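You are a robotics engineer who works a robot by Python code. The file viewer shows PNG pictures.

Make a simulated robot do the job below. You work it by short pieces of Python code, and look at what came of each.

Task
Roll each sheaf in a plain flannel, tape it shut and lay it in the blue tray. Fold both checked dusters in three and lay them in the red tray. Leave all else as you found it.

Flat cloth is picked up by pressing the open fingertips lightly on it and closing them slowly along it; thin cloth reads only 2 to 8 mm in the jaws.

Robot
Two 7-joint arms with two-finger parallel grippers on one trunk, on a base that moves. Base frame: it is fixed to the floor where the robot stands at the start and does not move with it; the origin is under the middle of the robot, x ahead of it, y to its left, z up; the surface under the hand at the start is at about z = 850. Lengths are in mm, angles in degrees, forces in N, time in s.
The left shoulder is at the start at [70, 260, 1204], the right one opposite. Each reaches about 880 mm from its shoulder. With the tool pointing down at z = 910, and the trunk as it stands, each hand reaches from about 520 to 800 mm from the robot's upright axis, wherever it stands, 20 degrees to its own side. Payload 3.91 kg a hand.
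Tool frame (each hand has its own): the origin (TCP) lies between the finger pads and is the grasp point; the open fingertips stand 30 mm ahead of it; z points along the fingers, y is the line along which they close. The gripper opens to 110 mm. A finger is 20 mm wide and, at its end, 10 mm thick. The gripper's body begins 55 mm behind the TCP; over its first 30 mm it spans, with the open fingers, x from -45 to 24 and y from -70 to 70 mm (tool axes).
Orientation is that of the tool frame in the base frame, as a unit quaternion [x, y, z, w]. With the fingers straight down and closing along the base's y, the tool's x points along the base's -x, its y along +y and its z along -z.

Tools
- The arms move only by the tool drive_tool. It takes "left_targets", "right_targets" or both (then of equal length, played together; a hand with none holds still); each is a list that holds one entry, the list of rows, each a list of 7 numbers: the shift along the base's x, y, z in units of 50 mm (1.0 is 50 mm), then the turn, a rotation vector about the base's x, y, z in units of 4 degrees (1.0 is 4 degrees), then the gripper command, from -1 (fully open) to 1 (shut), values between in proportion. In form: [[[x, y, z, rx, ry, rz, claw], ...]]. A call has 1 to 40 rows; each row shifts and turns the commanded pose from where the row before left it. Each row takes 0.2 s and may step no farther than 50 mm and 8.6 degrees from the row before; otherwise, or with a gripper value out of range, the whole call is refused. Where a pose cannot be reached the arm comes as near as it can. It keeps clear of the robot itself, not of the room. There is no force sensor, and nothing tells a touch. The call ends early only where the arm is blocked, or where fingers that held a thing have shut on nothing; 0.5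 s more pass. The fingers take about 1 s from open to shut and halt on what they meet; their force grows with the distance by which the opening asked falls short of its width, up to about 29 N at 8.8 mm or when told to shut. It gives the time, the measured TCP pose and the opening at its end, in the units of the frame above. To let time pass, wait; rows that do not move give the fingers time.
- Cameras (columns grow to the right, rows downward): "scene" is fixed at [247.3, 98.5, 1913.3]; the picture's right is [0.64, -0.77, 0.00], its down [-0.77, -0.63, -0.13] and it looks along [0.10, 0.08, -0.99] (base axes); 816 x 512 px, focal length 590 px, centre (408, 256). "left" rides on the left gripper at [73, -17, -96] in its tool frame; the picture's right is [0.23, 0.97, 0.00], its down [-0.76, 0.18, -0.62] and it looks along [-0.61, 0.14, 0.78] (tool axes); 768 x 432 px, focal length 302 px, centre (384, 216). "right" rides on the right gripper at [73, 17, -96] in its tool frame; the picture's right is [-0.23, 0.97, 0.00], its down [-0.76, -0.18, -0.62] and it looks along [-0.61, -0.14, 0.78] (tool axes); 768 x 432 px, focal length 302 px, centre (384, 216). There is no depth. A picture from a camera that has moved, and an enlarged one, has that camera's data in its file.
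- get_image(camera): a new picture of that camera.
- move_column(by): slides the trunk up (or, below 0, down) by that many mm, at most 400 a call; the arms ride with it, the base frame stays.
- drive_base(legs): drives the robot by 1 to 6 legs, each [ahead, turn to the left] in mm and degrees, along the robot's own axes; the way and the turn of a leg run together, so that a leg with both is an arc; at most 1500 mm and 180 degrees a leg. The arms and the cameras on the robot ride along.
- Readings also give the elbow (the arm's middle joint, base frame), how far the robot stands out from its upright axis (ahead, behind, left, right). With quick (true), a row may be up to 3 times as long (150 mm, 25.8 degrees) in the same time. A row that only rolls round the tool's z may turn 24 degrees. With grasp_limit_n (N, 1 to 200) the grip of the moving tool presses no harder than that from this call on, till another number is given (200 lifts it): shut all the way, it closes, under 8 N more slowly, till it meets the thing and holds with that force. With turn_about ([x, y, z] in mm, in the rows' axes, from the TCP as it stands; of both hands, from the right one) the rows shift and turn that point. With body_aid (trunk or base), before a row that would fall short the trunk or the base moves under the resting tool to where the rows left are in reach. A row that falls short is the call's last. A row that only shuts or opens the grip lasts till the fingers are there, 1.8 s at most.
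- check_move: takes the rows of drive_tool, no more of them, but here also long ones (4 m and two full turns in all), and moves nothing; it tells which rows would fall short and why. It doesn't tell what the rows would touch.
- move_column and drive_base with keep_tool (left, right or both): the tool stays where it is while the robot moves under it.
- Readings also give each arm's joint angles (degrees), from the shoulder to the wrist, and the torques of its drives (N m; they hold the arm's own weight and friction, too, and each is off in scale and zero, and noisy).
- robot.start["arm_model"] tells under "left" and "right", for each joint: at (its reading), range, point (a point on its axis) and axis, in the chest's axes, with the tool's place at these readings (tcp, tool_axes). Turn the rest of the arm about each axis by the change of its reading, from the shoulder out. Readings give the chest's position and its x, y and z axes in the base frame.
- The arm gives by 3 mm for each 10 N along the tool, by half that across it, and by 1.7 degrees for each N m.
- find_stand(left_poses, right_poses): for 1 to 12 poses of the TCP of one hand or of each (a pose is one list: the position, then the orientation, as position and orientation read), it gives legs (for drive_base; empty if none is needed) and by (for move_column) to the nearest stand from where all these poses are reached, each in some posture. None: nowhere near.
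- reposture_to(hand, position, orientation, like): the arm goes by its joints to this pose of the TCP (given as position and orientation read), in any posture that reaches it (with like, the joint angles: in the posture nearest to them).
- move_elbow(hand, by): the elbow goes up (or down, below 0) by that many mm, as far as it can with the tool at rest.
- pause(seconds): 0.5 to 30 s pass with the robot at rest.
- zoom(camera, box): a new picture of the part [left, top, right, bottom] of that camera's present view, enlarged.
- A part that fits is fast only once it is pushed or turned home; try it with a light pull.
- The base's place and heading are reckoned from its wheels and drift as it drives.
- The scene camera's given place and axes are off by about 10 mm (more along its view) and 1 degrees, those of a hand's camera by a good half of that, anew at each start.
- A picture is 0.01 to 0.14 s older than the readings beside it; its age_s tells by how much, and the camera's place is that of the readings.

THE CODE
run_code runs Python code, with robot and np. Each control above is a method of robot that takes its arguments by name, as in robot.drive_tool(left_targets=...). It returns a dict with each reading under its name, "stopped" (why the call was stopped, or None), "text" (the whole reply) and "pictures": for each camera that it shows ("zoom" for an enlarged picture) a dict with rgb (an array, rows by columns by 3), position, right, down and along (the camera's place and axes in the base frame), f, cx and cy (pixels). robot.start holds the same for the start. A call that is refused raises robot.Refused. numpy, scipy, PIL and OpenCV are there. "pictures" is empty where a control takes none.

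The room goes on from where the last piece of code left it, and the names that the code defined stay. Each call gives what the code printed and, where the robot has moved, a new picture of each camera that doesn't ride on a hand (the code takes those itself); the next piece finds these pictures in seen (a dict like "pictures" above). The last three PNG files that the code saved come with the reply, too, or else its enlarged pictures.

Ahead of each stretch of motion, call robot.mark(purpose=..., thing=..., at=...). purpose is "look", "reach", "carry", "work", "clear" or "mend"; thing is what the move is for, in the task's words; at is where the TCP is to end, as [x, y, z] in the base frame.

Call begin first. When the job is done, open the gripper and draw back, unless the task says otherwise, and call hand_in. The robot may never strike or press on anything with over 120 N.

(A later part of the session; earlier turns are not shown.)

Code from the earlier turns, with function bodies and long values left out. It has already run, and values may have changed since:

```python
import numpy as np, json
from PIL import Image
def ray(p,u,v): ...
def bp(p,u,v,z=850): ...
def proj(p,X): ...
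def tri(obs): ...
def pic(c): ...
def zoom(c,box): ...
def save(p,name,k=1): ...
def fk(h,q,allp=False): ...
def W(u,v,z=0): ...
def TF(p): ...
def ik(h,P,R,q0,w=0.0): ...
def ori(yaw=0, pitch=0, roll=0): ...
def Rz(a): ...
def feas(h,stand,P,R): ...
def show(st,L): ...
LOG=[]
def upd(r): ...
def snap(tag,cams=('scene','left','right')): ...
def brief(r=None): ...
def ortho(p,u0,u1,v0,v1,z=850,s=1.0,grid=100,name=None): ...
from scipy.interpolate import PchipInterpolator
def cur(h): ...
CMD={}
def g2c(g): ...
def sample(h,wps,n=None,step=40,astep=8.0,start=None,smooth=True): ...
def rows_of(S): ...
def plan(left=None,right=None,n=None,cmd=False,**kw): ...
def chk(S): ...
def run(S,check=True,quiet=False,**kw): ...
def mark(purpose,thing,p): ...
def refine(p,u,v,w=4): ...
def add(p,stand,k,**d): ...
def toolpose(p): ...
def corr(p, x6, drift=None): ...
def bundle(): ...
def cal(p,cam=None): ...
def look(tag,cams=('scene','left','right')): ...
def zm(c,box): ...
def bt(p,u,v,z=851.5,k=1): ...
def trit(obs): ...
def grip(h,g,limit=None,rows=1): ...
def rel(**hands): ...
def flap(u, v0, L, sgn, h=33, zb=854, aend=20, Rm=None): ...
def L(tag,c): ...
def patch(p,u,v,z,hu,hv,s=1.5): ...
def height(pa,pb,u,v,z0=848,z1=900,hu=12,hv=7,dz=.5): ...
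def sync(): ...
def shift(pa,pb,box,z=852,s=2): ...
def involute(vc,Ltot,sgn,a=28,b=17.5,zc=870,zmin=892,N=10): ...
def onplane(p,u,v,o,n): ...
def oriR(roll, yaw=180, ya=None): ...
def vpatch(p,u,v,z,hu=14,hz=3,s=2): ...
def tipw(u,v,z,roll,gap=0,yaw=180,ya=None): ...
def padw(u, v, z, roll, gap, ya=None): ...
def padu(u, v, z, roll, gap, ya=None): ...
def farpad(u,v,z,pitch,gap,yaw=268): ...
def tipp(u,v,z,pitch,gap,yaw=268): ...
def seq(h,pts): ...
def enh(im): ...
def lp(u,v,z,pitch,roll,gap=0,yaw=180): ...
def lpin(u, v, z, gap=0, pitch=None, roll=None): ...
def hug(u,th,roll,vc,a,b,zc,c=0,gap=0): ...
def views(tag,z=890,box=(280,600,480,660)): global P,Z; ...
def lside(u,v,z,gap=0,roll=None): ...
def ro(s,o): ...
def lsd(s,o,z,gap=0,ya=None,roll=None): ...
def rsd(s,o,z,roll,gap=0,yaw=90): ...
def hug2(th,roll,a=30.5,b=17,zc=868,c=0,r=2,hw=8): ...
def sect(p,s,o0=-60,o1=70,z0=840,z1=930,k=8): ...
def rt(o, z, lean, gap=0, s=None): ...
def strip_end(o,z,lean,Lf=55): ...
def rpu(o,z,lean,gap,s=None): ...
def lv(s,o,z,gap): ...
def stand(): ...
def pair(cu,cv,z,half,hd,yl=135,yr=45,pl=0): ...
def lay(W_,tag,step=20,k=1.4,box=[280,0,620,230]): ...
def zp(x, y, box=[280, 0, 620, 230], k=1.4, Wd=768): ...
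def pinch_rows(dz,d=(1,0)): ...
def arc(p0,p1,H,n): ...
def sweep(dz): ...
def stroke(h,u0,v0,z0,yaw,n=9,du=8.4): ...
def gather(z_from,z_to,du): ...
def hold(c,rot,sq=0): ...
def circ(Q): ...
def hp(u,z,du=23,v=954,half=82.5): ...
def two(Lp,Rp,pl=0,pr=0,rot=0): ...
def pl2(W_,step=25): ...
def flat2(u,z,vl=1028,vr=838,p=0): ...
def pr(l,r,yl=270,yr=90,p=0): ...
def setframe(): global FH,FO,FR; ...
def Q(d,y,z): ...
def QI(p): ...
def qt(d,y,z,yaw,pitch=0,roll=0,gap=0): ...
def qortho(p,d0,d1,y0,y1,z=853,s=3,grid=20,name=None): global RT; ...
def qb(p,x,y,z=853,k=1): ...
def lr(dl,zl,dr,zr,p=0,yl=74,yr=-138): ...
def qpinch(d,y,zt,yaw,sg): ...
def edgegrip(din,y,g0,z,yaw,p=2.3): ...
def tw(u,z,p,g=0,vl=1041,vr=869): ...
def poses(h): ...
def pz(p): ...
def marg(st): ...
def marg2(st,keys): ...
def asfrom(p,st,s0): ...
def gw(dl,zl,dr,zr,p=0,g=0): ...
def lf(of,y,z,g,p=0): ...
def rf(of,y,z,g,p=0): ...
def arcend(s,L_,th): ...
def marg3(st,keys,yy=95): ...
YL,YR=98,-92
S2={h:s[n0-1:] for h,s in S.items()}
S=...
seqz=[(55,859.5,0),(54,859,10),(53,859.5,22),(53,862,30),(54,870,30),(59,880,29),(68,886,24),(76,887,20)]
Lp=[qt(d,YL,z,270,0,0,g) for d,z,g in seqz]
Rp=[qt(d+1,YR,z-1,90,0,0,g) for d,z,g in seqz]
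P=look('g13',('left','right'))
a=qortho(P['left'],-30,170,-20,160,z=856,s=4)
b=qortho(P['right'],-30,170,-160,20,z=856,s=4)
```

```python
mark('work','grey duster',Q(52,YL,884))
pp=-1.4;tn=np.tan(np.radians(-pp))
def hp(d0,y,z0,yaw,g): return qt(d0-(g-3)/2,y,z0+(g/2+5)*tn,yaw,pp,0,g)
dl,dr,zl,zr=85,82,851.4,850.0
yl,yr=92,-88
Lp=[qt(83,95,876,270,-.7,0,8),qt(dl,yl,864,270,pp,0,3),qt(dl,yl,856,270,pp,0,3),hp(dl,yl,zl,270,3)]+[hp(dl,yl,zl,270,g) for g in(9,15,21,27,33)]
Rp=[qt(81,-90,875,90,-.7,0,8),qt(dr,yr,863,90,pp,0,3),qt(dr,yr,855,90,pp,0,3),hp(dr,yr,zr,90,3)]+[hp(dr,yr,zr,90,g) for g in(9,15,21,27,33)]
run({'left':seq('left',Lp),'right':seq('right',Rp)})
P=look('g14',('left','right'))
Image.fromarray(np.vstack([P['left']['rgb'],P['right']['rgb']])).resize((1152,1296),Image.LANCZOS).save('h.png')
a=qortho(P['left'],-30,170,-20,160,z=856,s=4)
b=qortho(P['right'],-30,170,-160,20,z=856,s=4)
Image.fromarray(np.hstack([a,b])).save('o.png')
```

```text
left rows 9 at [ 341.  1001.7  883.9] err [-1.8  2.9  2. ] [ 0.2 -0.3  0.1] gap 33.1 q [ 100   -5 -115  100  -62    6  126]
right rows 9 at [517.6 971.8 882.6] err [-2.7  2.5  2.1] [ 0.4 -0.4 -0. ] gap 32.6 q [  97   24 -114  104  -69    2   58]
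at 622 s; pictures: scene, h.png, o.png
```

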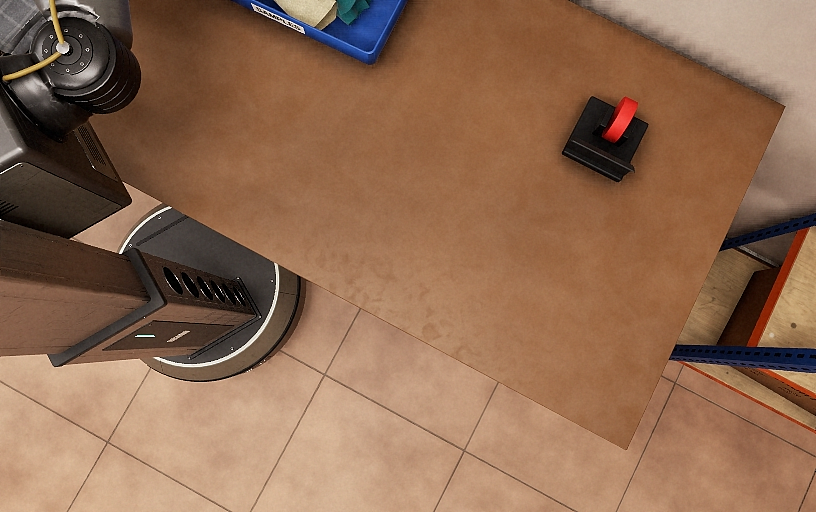

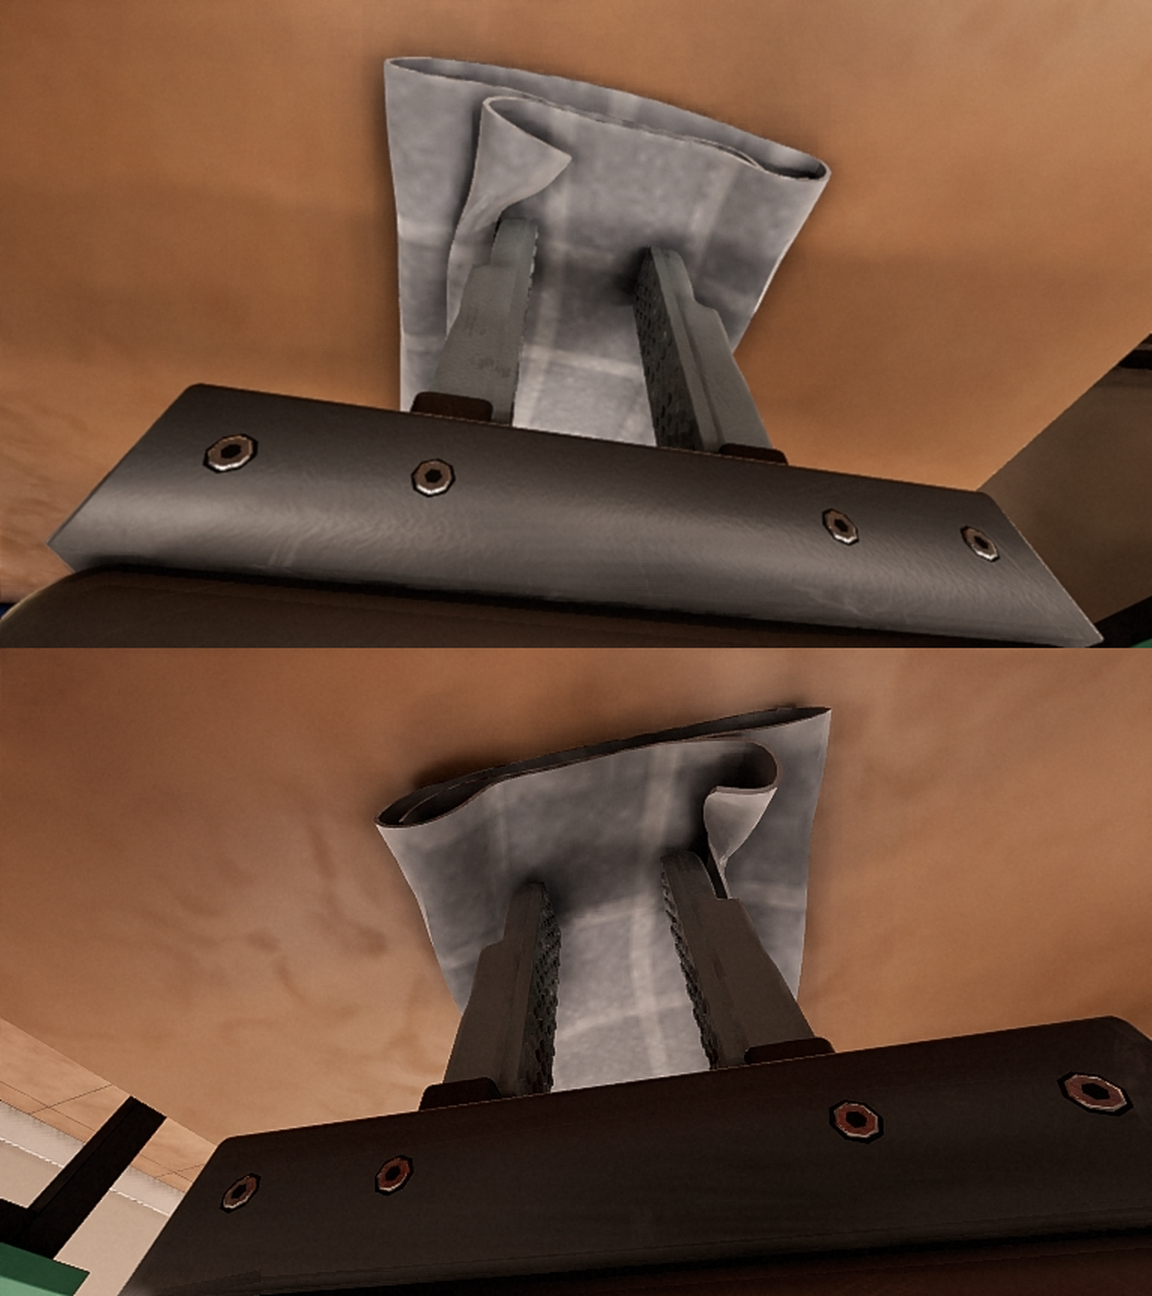

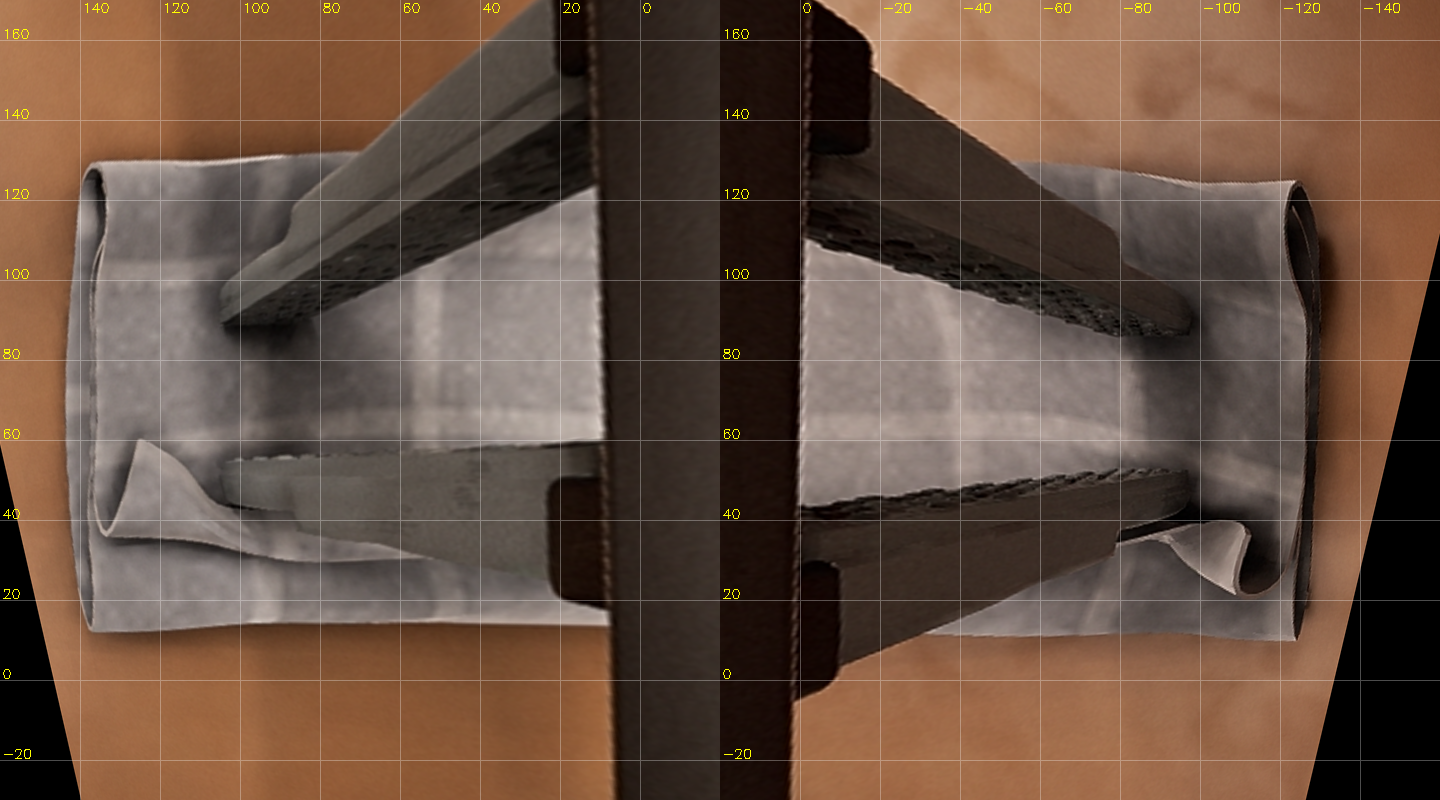

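```python
gs=(39,45,51,57,63,69,74)
run({'left':seq('left',[hp(dl,yl,zl,270,g) for g in gs]),'right':seq('right',[hp(dr,yr,zr,90,g) for g in gs])})
P=look('g15',('left','right'))
Image.fromarray(np.vstack([P['left']['rgb'],P['right']['rgb']])).resize((1152,1296),Image.LANCZOS).save('h.png')
a=qortho(P['left'],-30,170,-20,160,z=854,s=4)
b=qortho(P['right'],-30,170,-160,20,z=854,s=4)
Image.fromarray(np.hstack([a,b])).save('o.png')
```

```text
left rows 7 at [337.6 981.4 884.3] err [-2.1  2.8  1.9] [ 0.3 -0.5 -0. ] gap 74.4 q [ 100   -6 -114  103  -63    4  130]
right rows 7 at [515.4 951.2 882.8] err [-1.9  2.2  1.8] [ 0.2 -0.3 -0. ] gap 71.8 q [  98   25 -115  110  -68    1   61]
at 624 s; pictures: scene, h.png, o.png
```

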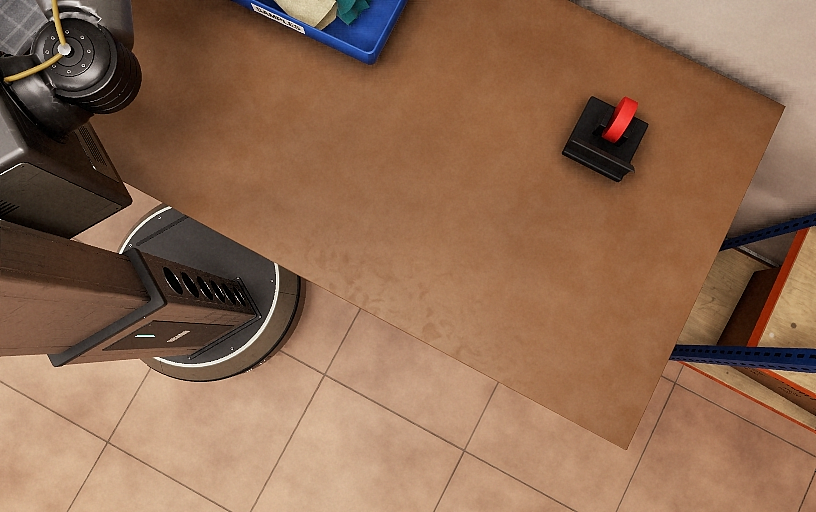

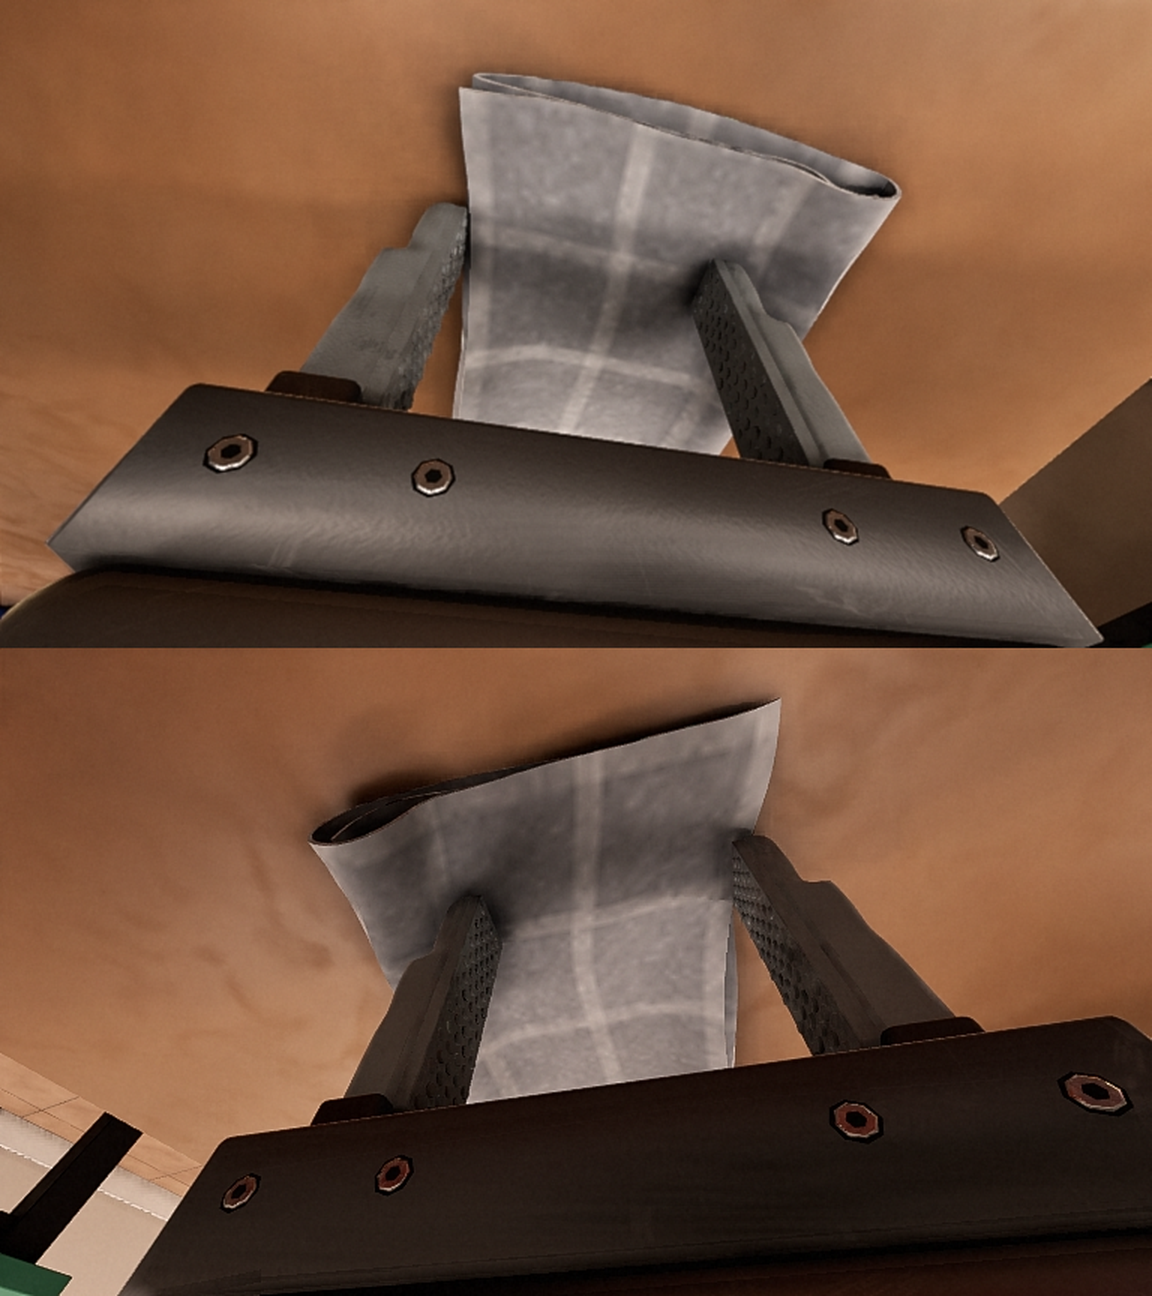

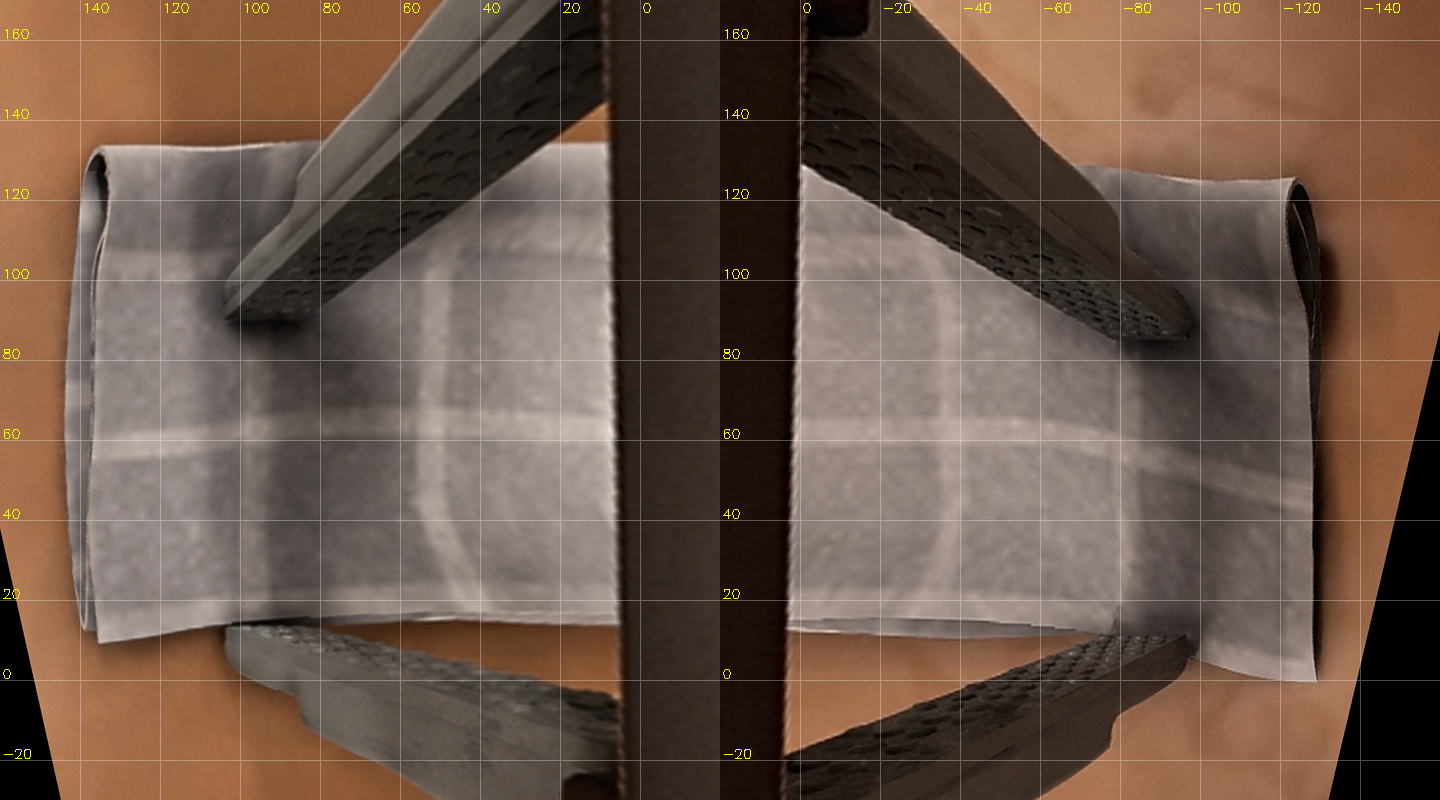

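```python
mark('reach','grey duster',Q(41,88,882))
Lp=[qt(49,92,858,270,-1,0,76),qt(46,91,868,270,0,0,72),qt(33,89,871,270,1,0,55),qt(21,88,868,270,2.3,0,42)]+edgegrip(41,88,41,851.2,270)
Rp=[qt(46,-88,857,90,-1,0,76),qt(43,-87,867,90,0,0,72),qt(30,-85,870,90,1,0,55),qt(18,-83,867,90,2.3,0,42)]+edgegrip(38.5,-83,41,850.0,90)
S={'left':seq('left',Lp),'right':seq('right',Rp)}
print(chk(S))
run({h:s[:8] for h,s in S.items()})
S2={h:s[7:] for h,s in S.items()}
P=look('g16',('left','right'))
a=qortho(P['left'],-30,170,-20,160,z=853,s=4)
b=qortho(P['right'],-30,170,-160,20,z=853,s=4)
Image.fromarray(np.hstack([a,b])).save('o.png')
```

```text
every row is in reach
left rows 7 at [337.1 949.2 882.4] err [-2.   1.8  1.2] [ 0.3 -0.1 -0. ] gap 42.2 q [ 100  -11 -114  106  -65    1  138]
right rows 7 at [505.8 921.3 881.8] err [-2.   1.7  1.8] [-0.2 -0.3  0.1] gap 41.5 q [  98   28 -114  119  -68   -6   66]
at 626 s; pictures: scene, o.png
```

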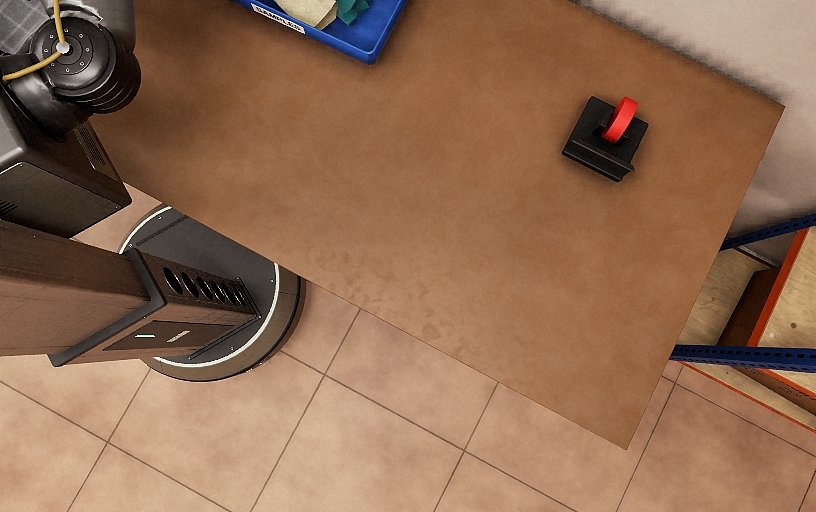

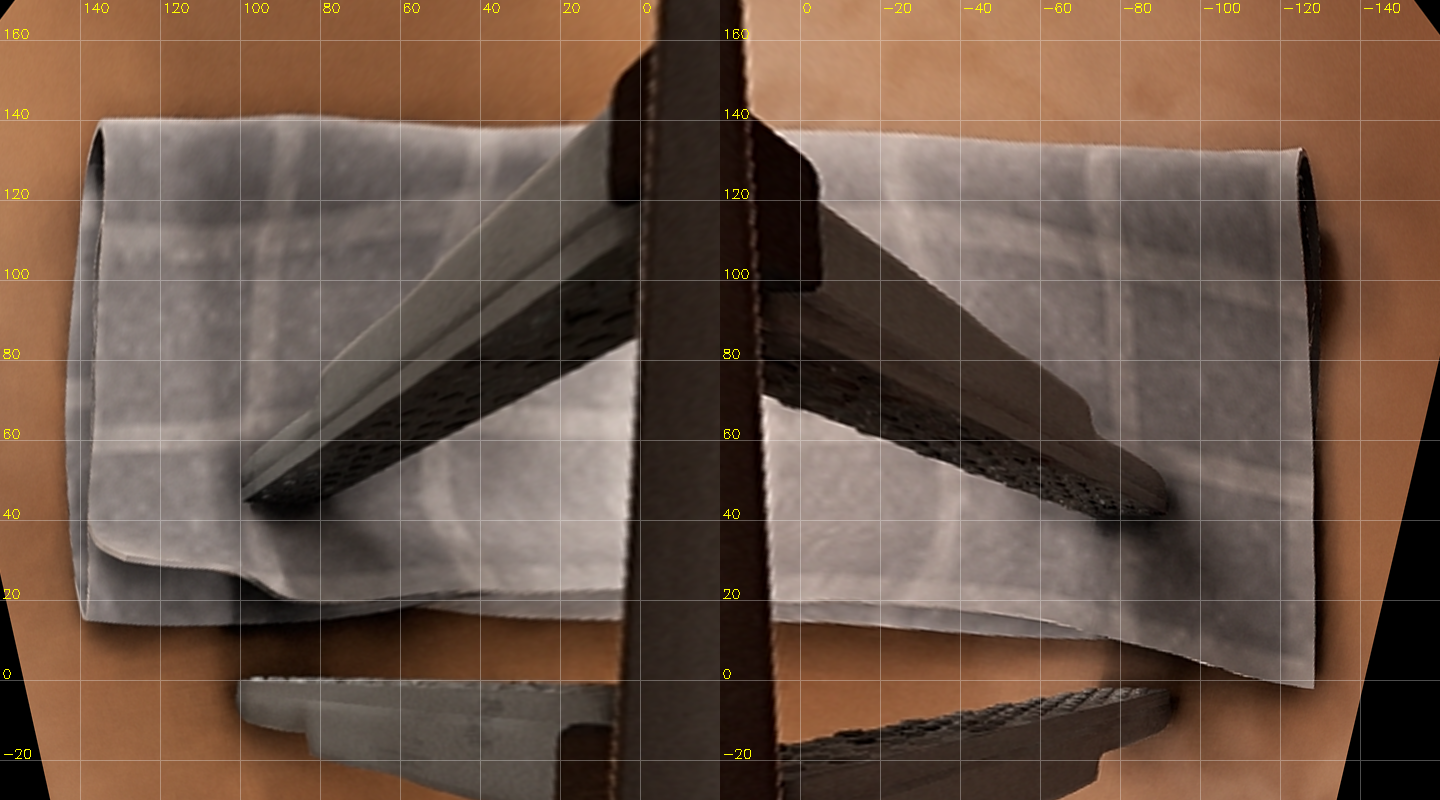

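```python
run(S2)
P=look('g17',('left','right'))
Image.fromarray(np.vstack([P['left']['rgb'],P['right']['rgb']])).resize((1152,1296),Image.LANCZOS).save('h.png')
```

```text
left rows 10 at [341.2 969.3 884.5] err [-1.   1.1  2.1] [ 0.  -0.4 -0.1] gap 3.8 q [ 100   -9 -114  104  -64    2  134]
right rows 10 at [508.5 942.  882.4] err [-2.5  1.6  1.2] [ 0.1  0.  -0. ] gap 2.9 q [  97   27 -114  114  -68   -4   64]
at 628 s; pictures: scene, h.png
```

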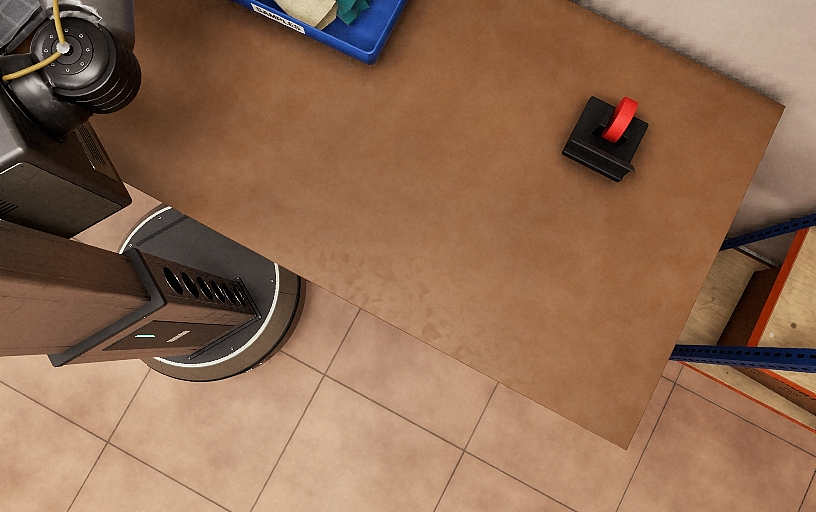

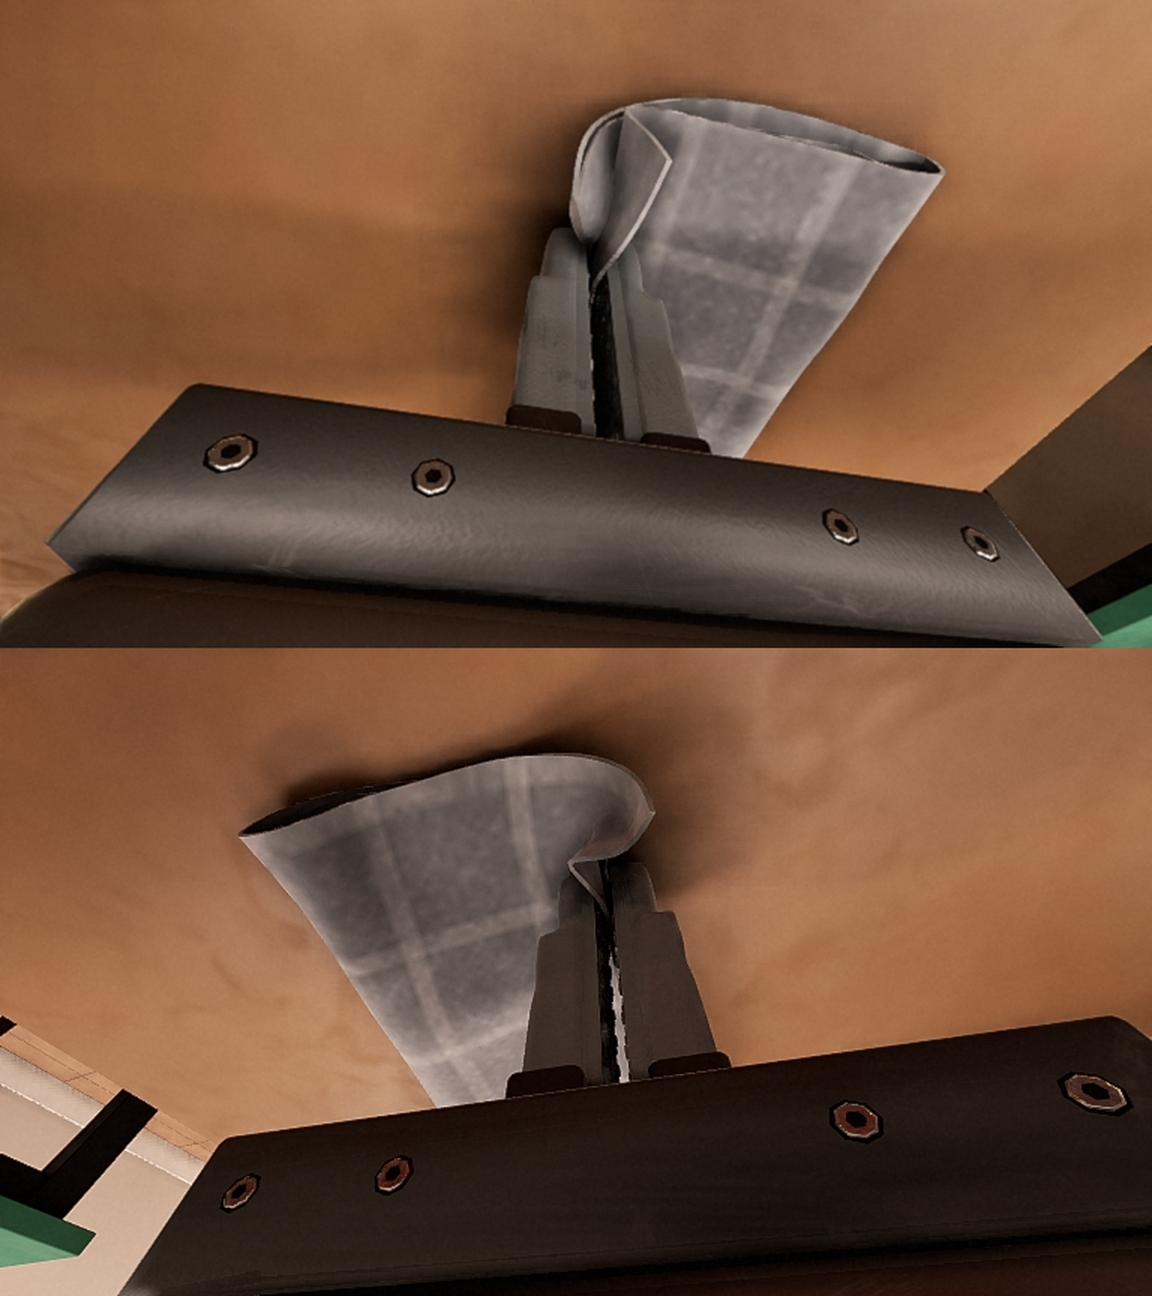

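```python
mark('carry','grey duster',Q(110,88,1060))
YL,YR=88,-83
S=pl2([(qt(44,YL,870,270,2),qt(41.5,YR,869,90,2)),(qt(54,YL,897,270,1),qt(52,YR,896,90,1))],step=15)
run(S)
P=look('g18',('left','right'))
Image.fromarray(np.vstack([P['left']['rgb'],P['right']['rgb']])).resize((1152,1296),Image.LANCZOS).save('h.png')
ss=set()
for p in LOG:
    x,y,h=p['st']['robot x, y, heading'];q=TF([x,y,0]);ss.add((round(q[0]/10)*10,round(q[1]/10)*10,round(h-11.5)))
print(sorted(ss))
```

```text
left rows 4 at [342.9 982.5 928.3] err [-1.3  1.2  1.3] [ 0.1 -0.2 -0.1] gap 3.4 q [ 105   -6 -110  105  -66    8  132]
right rows 4 at [510.7 955.8 927.4] err [-2.3  1.8  1.4] [ 0.3 -0.2  0.1] gap 2.9 q [ 103   26 -112  113  -70    3   64]
[(0, 0, -12), (10, 410, -46), (10, 410, -31), (10, 410, -19), (10, 410, 1), (10, 420, -17), (10, 420, -3), (10, 420, 25), (10, 420, 89), (40, 950, -41), (40, 950, 0), (50, 560, 49), (50, 560, 50), (70, 930, 3), (90, 930, -26), (90, 930, 3), (90, 930, 4), (100, 640, 60), (110, 640, 60)]
at 630 s; pictures: scene, h.png
```

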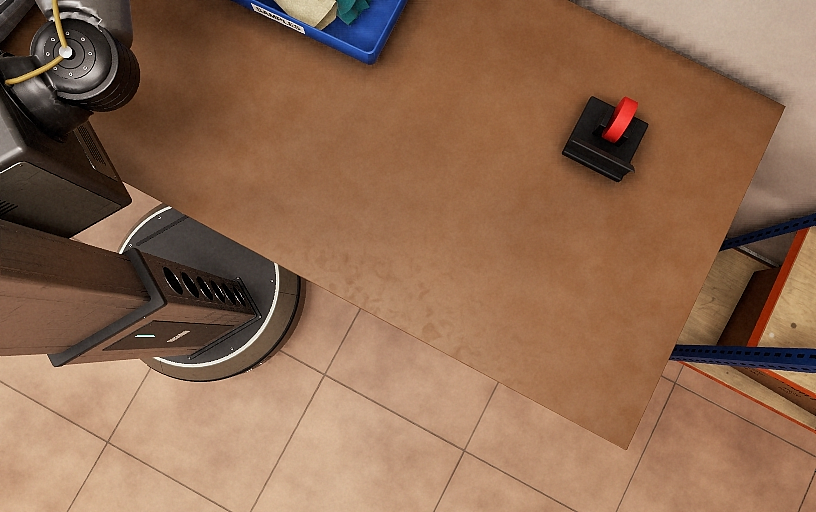

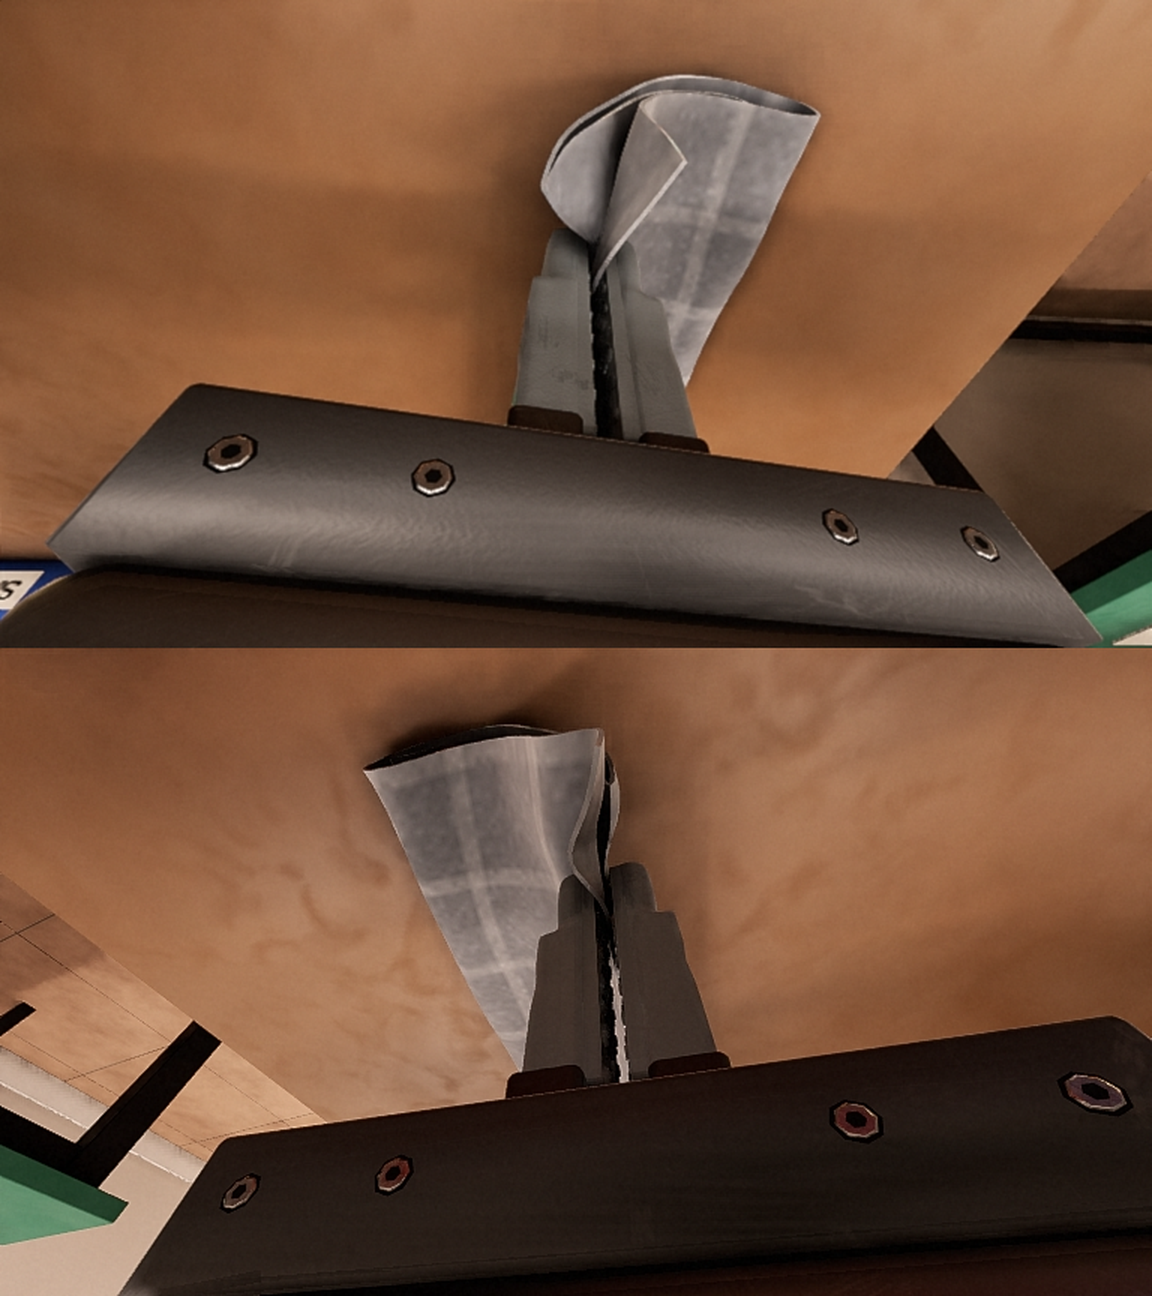

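```python
sA=[p for p in LOG if p['tag']=='g1' and p['cam']=='scene'][0]
sB=snap('g18s',('scene',))['scene']
def crop(p,box,k): 
    im=Image.fromarray(p['rgb']).crop(box);return np.array(im.resize((im.width*k,im.height*k),Image.LANCZOS))
Image.fromarray(np.hstack([crop(sA,(0,100,330,430),2),crop(sB,(0,100,330,430),2)])).save('c.png')
def ray_robot(p,x,y):
    p=cal(p);d=np.array(p['along'])+np.array(p['right'])*(x-p['cx'])/p['f']+np.array(p['down'])*(y-p['cy'])/p['f']
    bx,by,bh=p['st']['robot x, y, heading'];R=Rz(bh)
    return R.T@(np.array(p['position'])-[bx,by,0]),R.T@d/np.linalg.norm(d)
def tri2(a,b):
    (o1,d1),(o2,d2)=a,b;t=np.linalg.lstsq(np.c_[d1,-d2],o2-o1,rcond=None)[0];return ((o1+d1*t[0]+o2+d2*t[1])/2).round(0),np.linalg.norm(o1+d1*t[0]-o2-d2*t[1]).round(1)
print(tri2(ray_robot(sA,158,275),ray_robot(sB,132,203)))
```

```text
(array([ -39., -178., 1031.]), np.float64(3.6))
at 630 s; pictures: c.png
```

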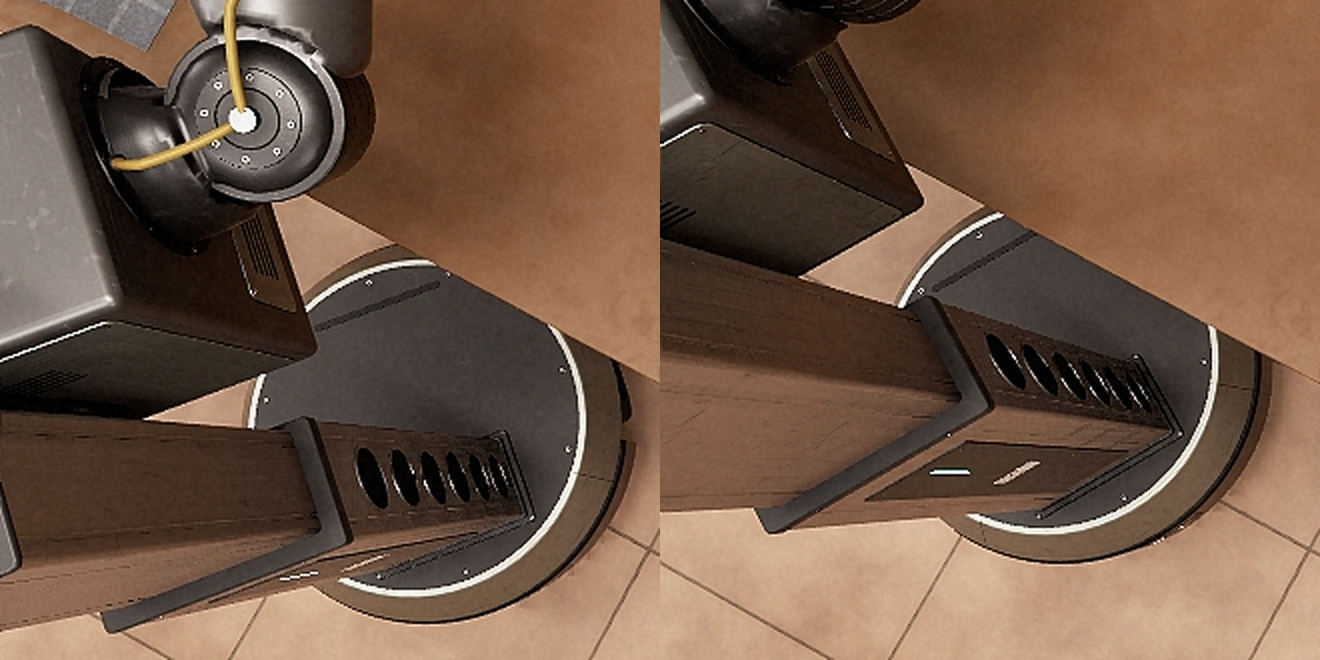

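```python
s0=stand();st3=arcend(s0,80,-38);print(np.round(st3))
SEP=171
def pairw(c,z,hd,p,g=0):
    Rr=Rz(hd);o=[]
    for sg,yaw in((1,270),(-1,90)):
        R=Rr@ori(yaw,p);o.append((np.array([c[0],c[1],z])+Rr@[0,sg*SEP/2,0]-30*R[:,2],R,g))
    return tuple(o)
# end of arm motion, expressed at the present stand
Rr=Rz(s0[2]-st3[2]);cE=np.array([s0[0],s0[1],0])+Rr@(np.array([590,950,0])-[st3[0],st3[1],0]);hE=s0[2]-st3[2]
print(cE,hE)
c1=Q(82,2.5,0);c2=Q(112,2.5,0)
Wp=[pairw(c1,932,81.5,1),pairw(c2,965,81.5,1)]
for f in(.2,.4,.6,.8,1):
    Wp.append(pairw(c2+(cE-c2)*f,965+65*min(1,f*1.25)**.8,81.5+(hE-81.5)*f,1+3*f))
S=pl2(Wp,step=25)
print([round(np.linalg.norm((a[0]+30*a[1][:,2])-(b[0]+30*b[1][:,2]))) for a,b in zip(S['left'],S['right'])])
print(chk(S))
for (u,z,p) in [(815,1000,15),(815,950,18),(770,900,10),(722,860,2),(703,865,0)]:
    print((u,z,p),[(lambda b:None if b is None else (round(b[0]),round(b[1][3])))(feas(h,st3,*lp(u,v,z,p,0,0,yaw)[:2])) for h,v,yaw in(('left',1040,270),('right',869,90))])
```

```text
[ 165.  687.   22. 1203.]
[ 277.97 1105.03    0.  ] 38.0
[171, 171, 171, 171, 170, 164, 163, 161, 161, 162, 163, 166, 171]
every row is in reach
(815, 1000, 15) [(12, 34), (9, 58)]
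(815, 950, 18) [(15, 45), (10, 62)]
(770, 900, 10) [(13, 50), (11, 65)]
(722, 860, 2) [(11, 55), (12, 68)]
(703, 865, 0) [(11, 60), (13, 71)]
at 630 s; pictures: scene
```

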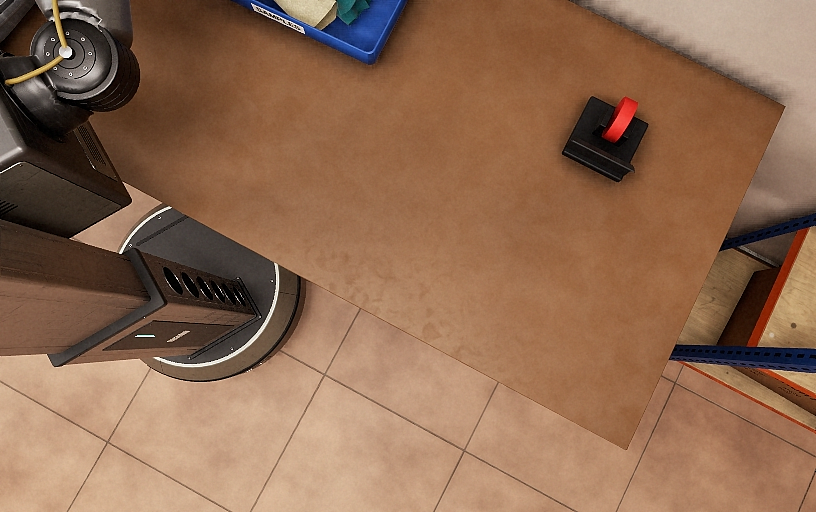

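```python
def pairrows(keys,n):
    K=np.array(keys,float)  # u,v,z,heading,pitch,gap
    d=np.maximum.reduce([np.linalg.norm(np.diff(K[:,:3],axis=0),axis=1),np.abs(np.diff(K[:,3]))*4,np.abs(np.diff(K[:,4]))*3])
    T=np.r_[0,np.cumsum(d)];f=PchipInterpolator(T,K)
    rows=[pairw(k[:2],k[2],k[3],k[4],k[5]) for k in f(np.linspace(0,T[-1],n+1)[1:])]
    return {'left':seq('left',[r[0] for r in rows]),'right':seq('right',[r[1] for r in rows])}
c0=Q(53,2.5,0)
keys=[(*c0[:2],896.5,81.5,1,0),(*c1[:2],932,81.5,1,0),(*Q(110,4,0)[:2],965,80,1,0),(420,1050,1010,65,2,0),(375,1068,1035,38,4,0)]
S=pairrows(keys,11)
run(S)
P=look('g19',('left','right'))
Image.fromarray(np.vstack([P['left']['rgb'],P['right']['rgb']])).save('h.png')
```

```text
left rows 11 at [ 318.3 1135.4 1065.4] err [-2.5  1.4  0.5] [ 0.1 -0.1  0.1] gap 3.4 q [ 122    8 -118   95  -62   26   66]
right rows 11 at [ 423.1 1000.9 1066.3] err [-2.8  1.6  1.4] [ 0.  -0.3 -0.1] gap 2.9 q [ 122   11 -109  110  -69   22  119]
at 633 s; pictures: scene, h.png
```

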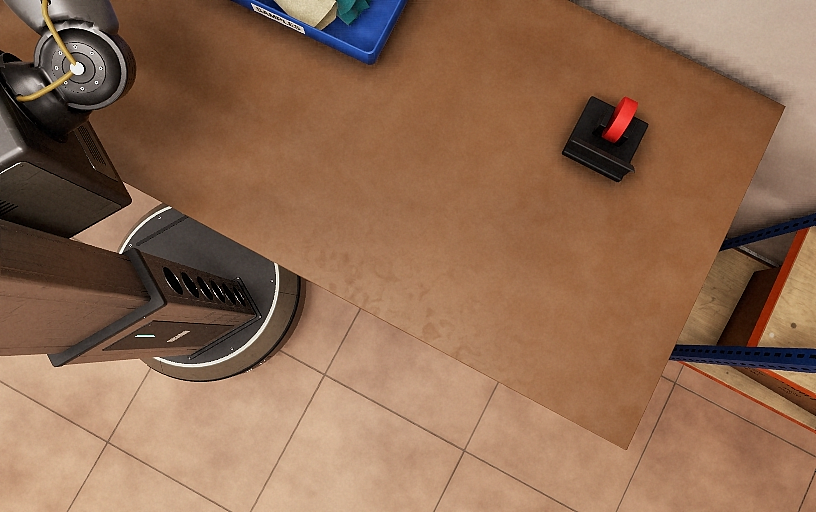

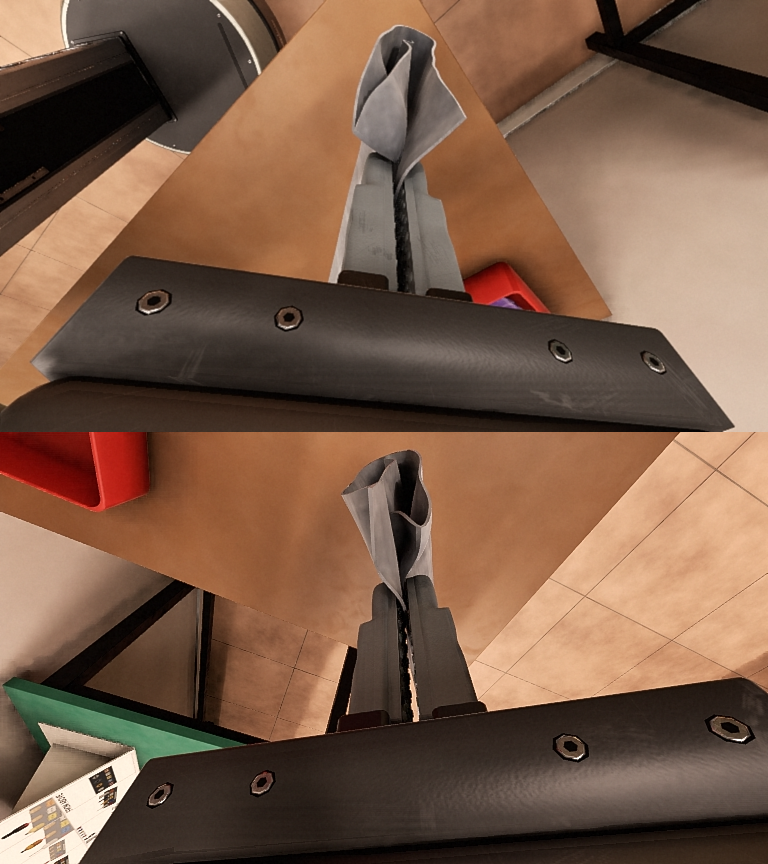

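```python
mark('carry','grey duster',(722,1040,890))
r=upd(robot.drive_base(legs=[[80,-38]]));print(r['stopped']);sync();print(stand());brief()
P=look('g20',('left','right'))
Image.fromarray(np.vstack([P['left']['rgb'],P['right']['rgb']])).save('h.png')
a=ortho(P['left'],600,920,700,1160,z=908,s=1.6,grid=20)
b=ortho(P['right'],600,920,700,1160,z=908,s=1.6,grid=20)
Image.fromarray(np.hstack([a,b])).save('o.png')
for h in('left','right'):
    p,R=cur(h);print(h,(p+30*R[:,2]).round(1),R[:,1].round(3))
```

```text
None
(np.float64(167.81792884277132), np.float64(685.9123797971012), 22.299999999999997, 1202.3)
t 635.1 stopped None base [27.7, 705.6, 33.8] chest 1202.3
  left uvz [ 638.2  958.7 1065.8] gap 3.4 q [ 122    8 -117   95  -62   26   66]
  right uvz [ 639.9  788.1 1066.3] gap 2.9 q [ 122   11 -109  110  -70   22  119]
left [ 640.4  958.6 1035.9] [1.   0.01 0.07]
right [ 642.   788.  1036.4] [-1.   -0.01 -0.07]
at 635 s; pictures: scene, h.png, o.png
```

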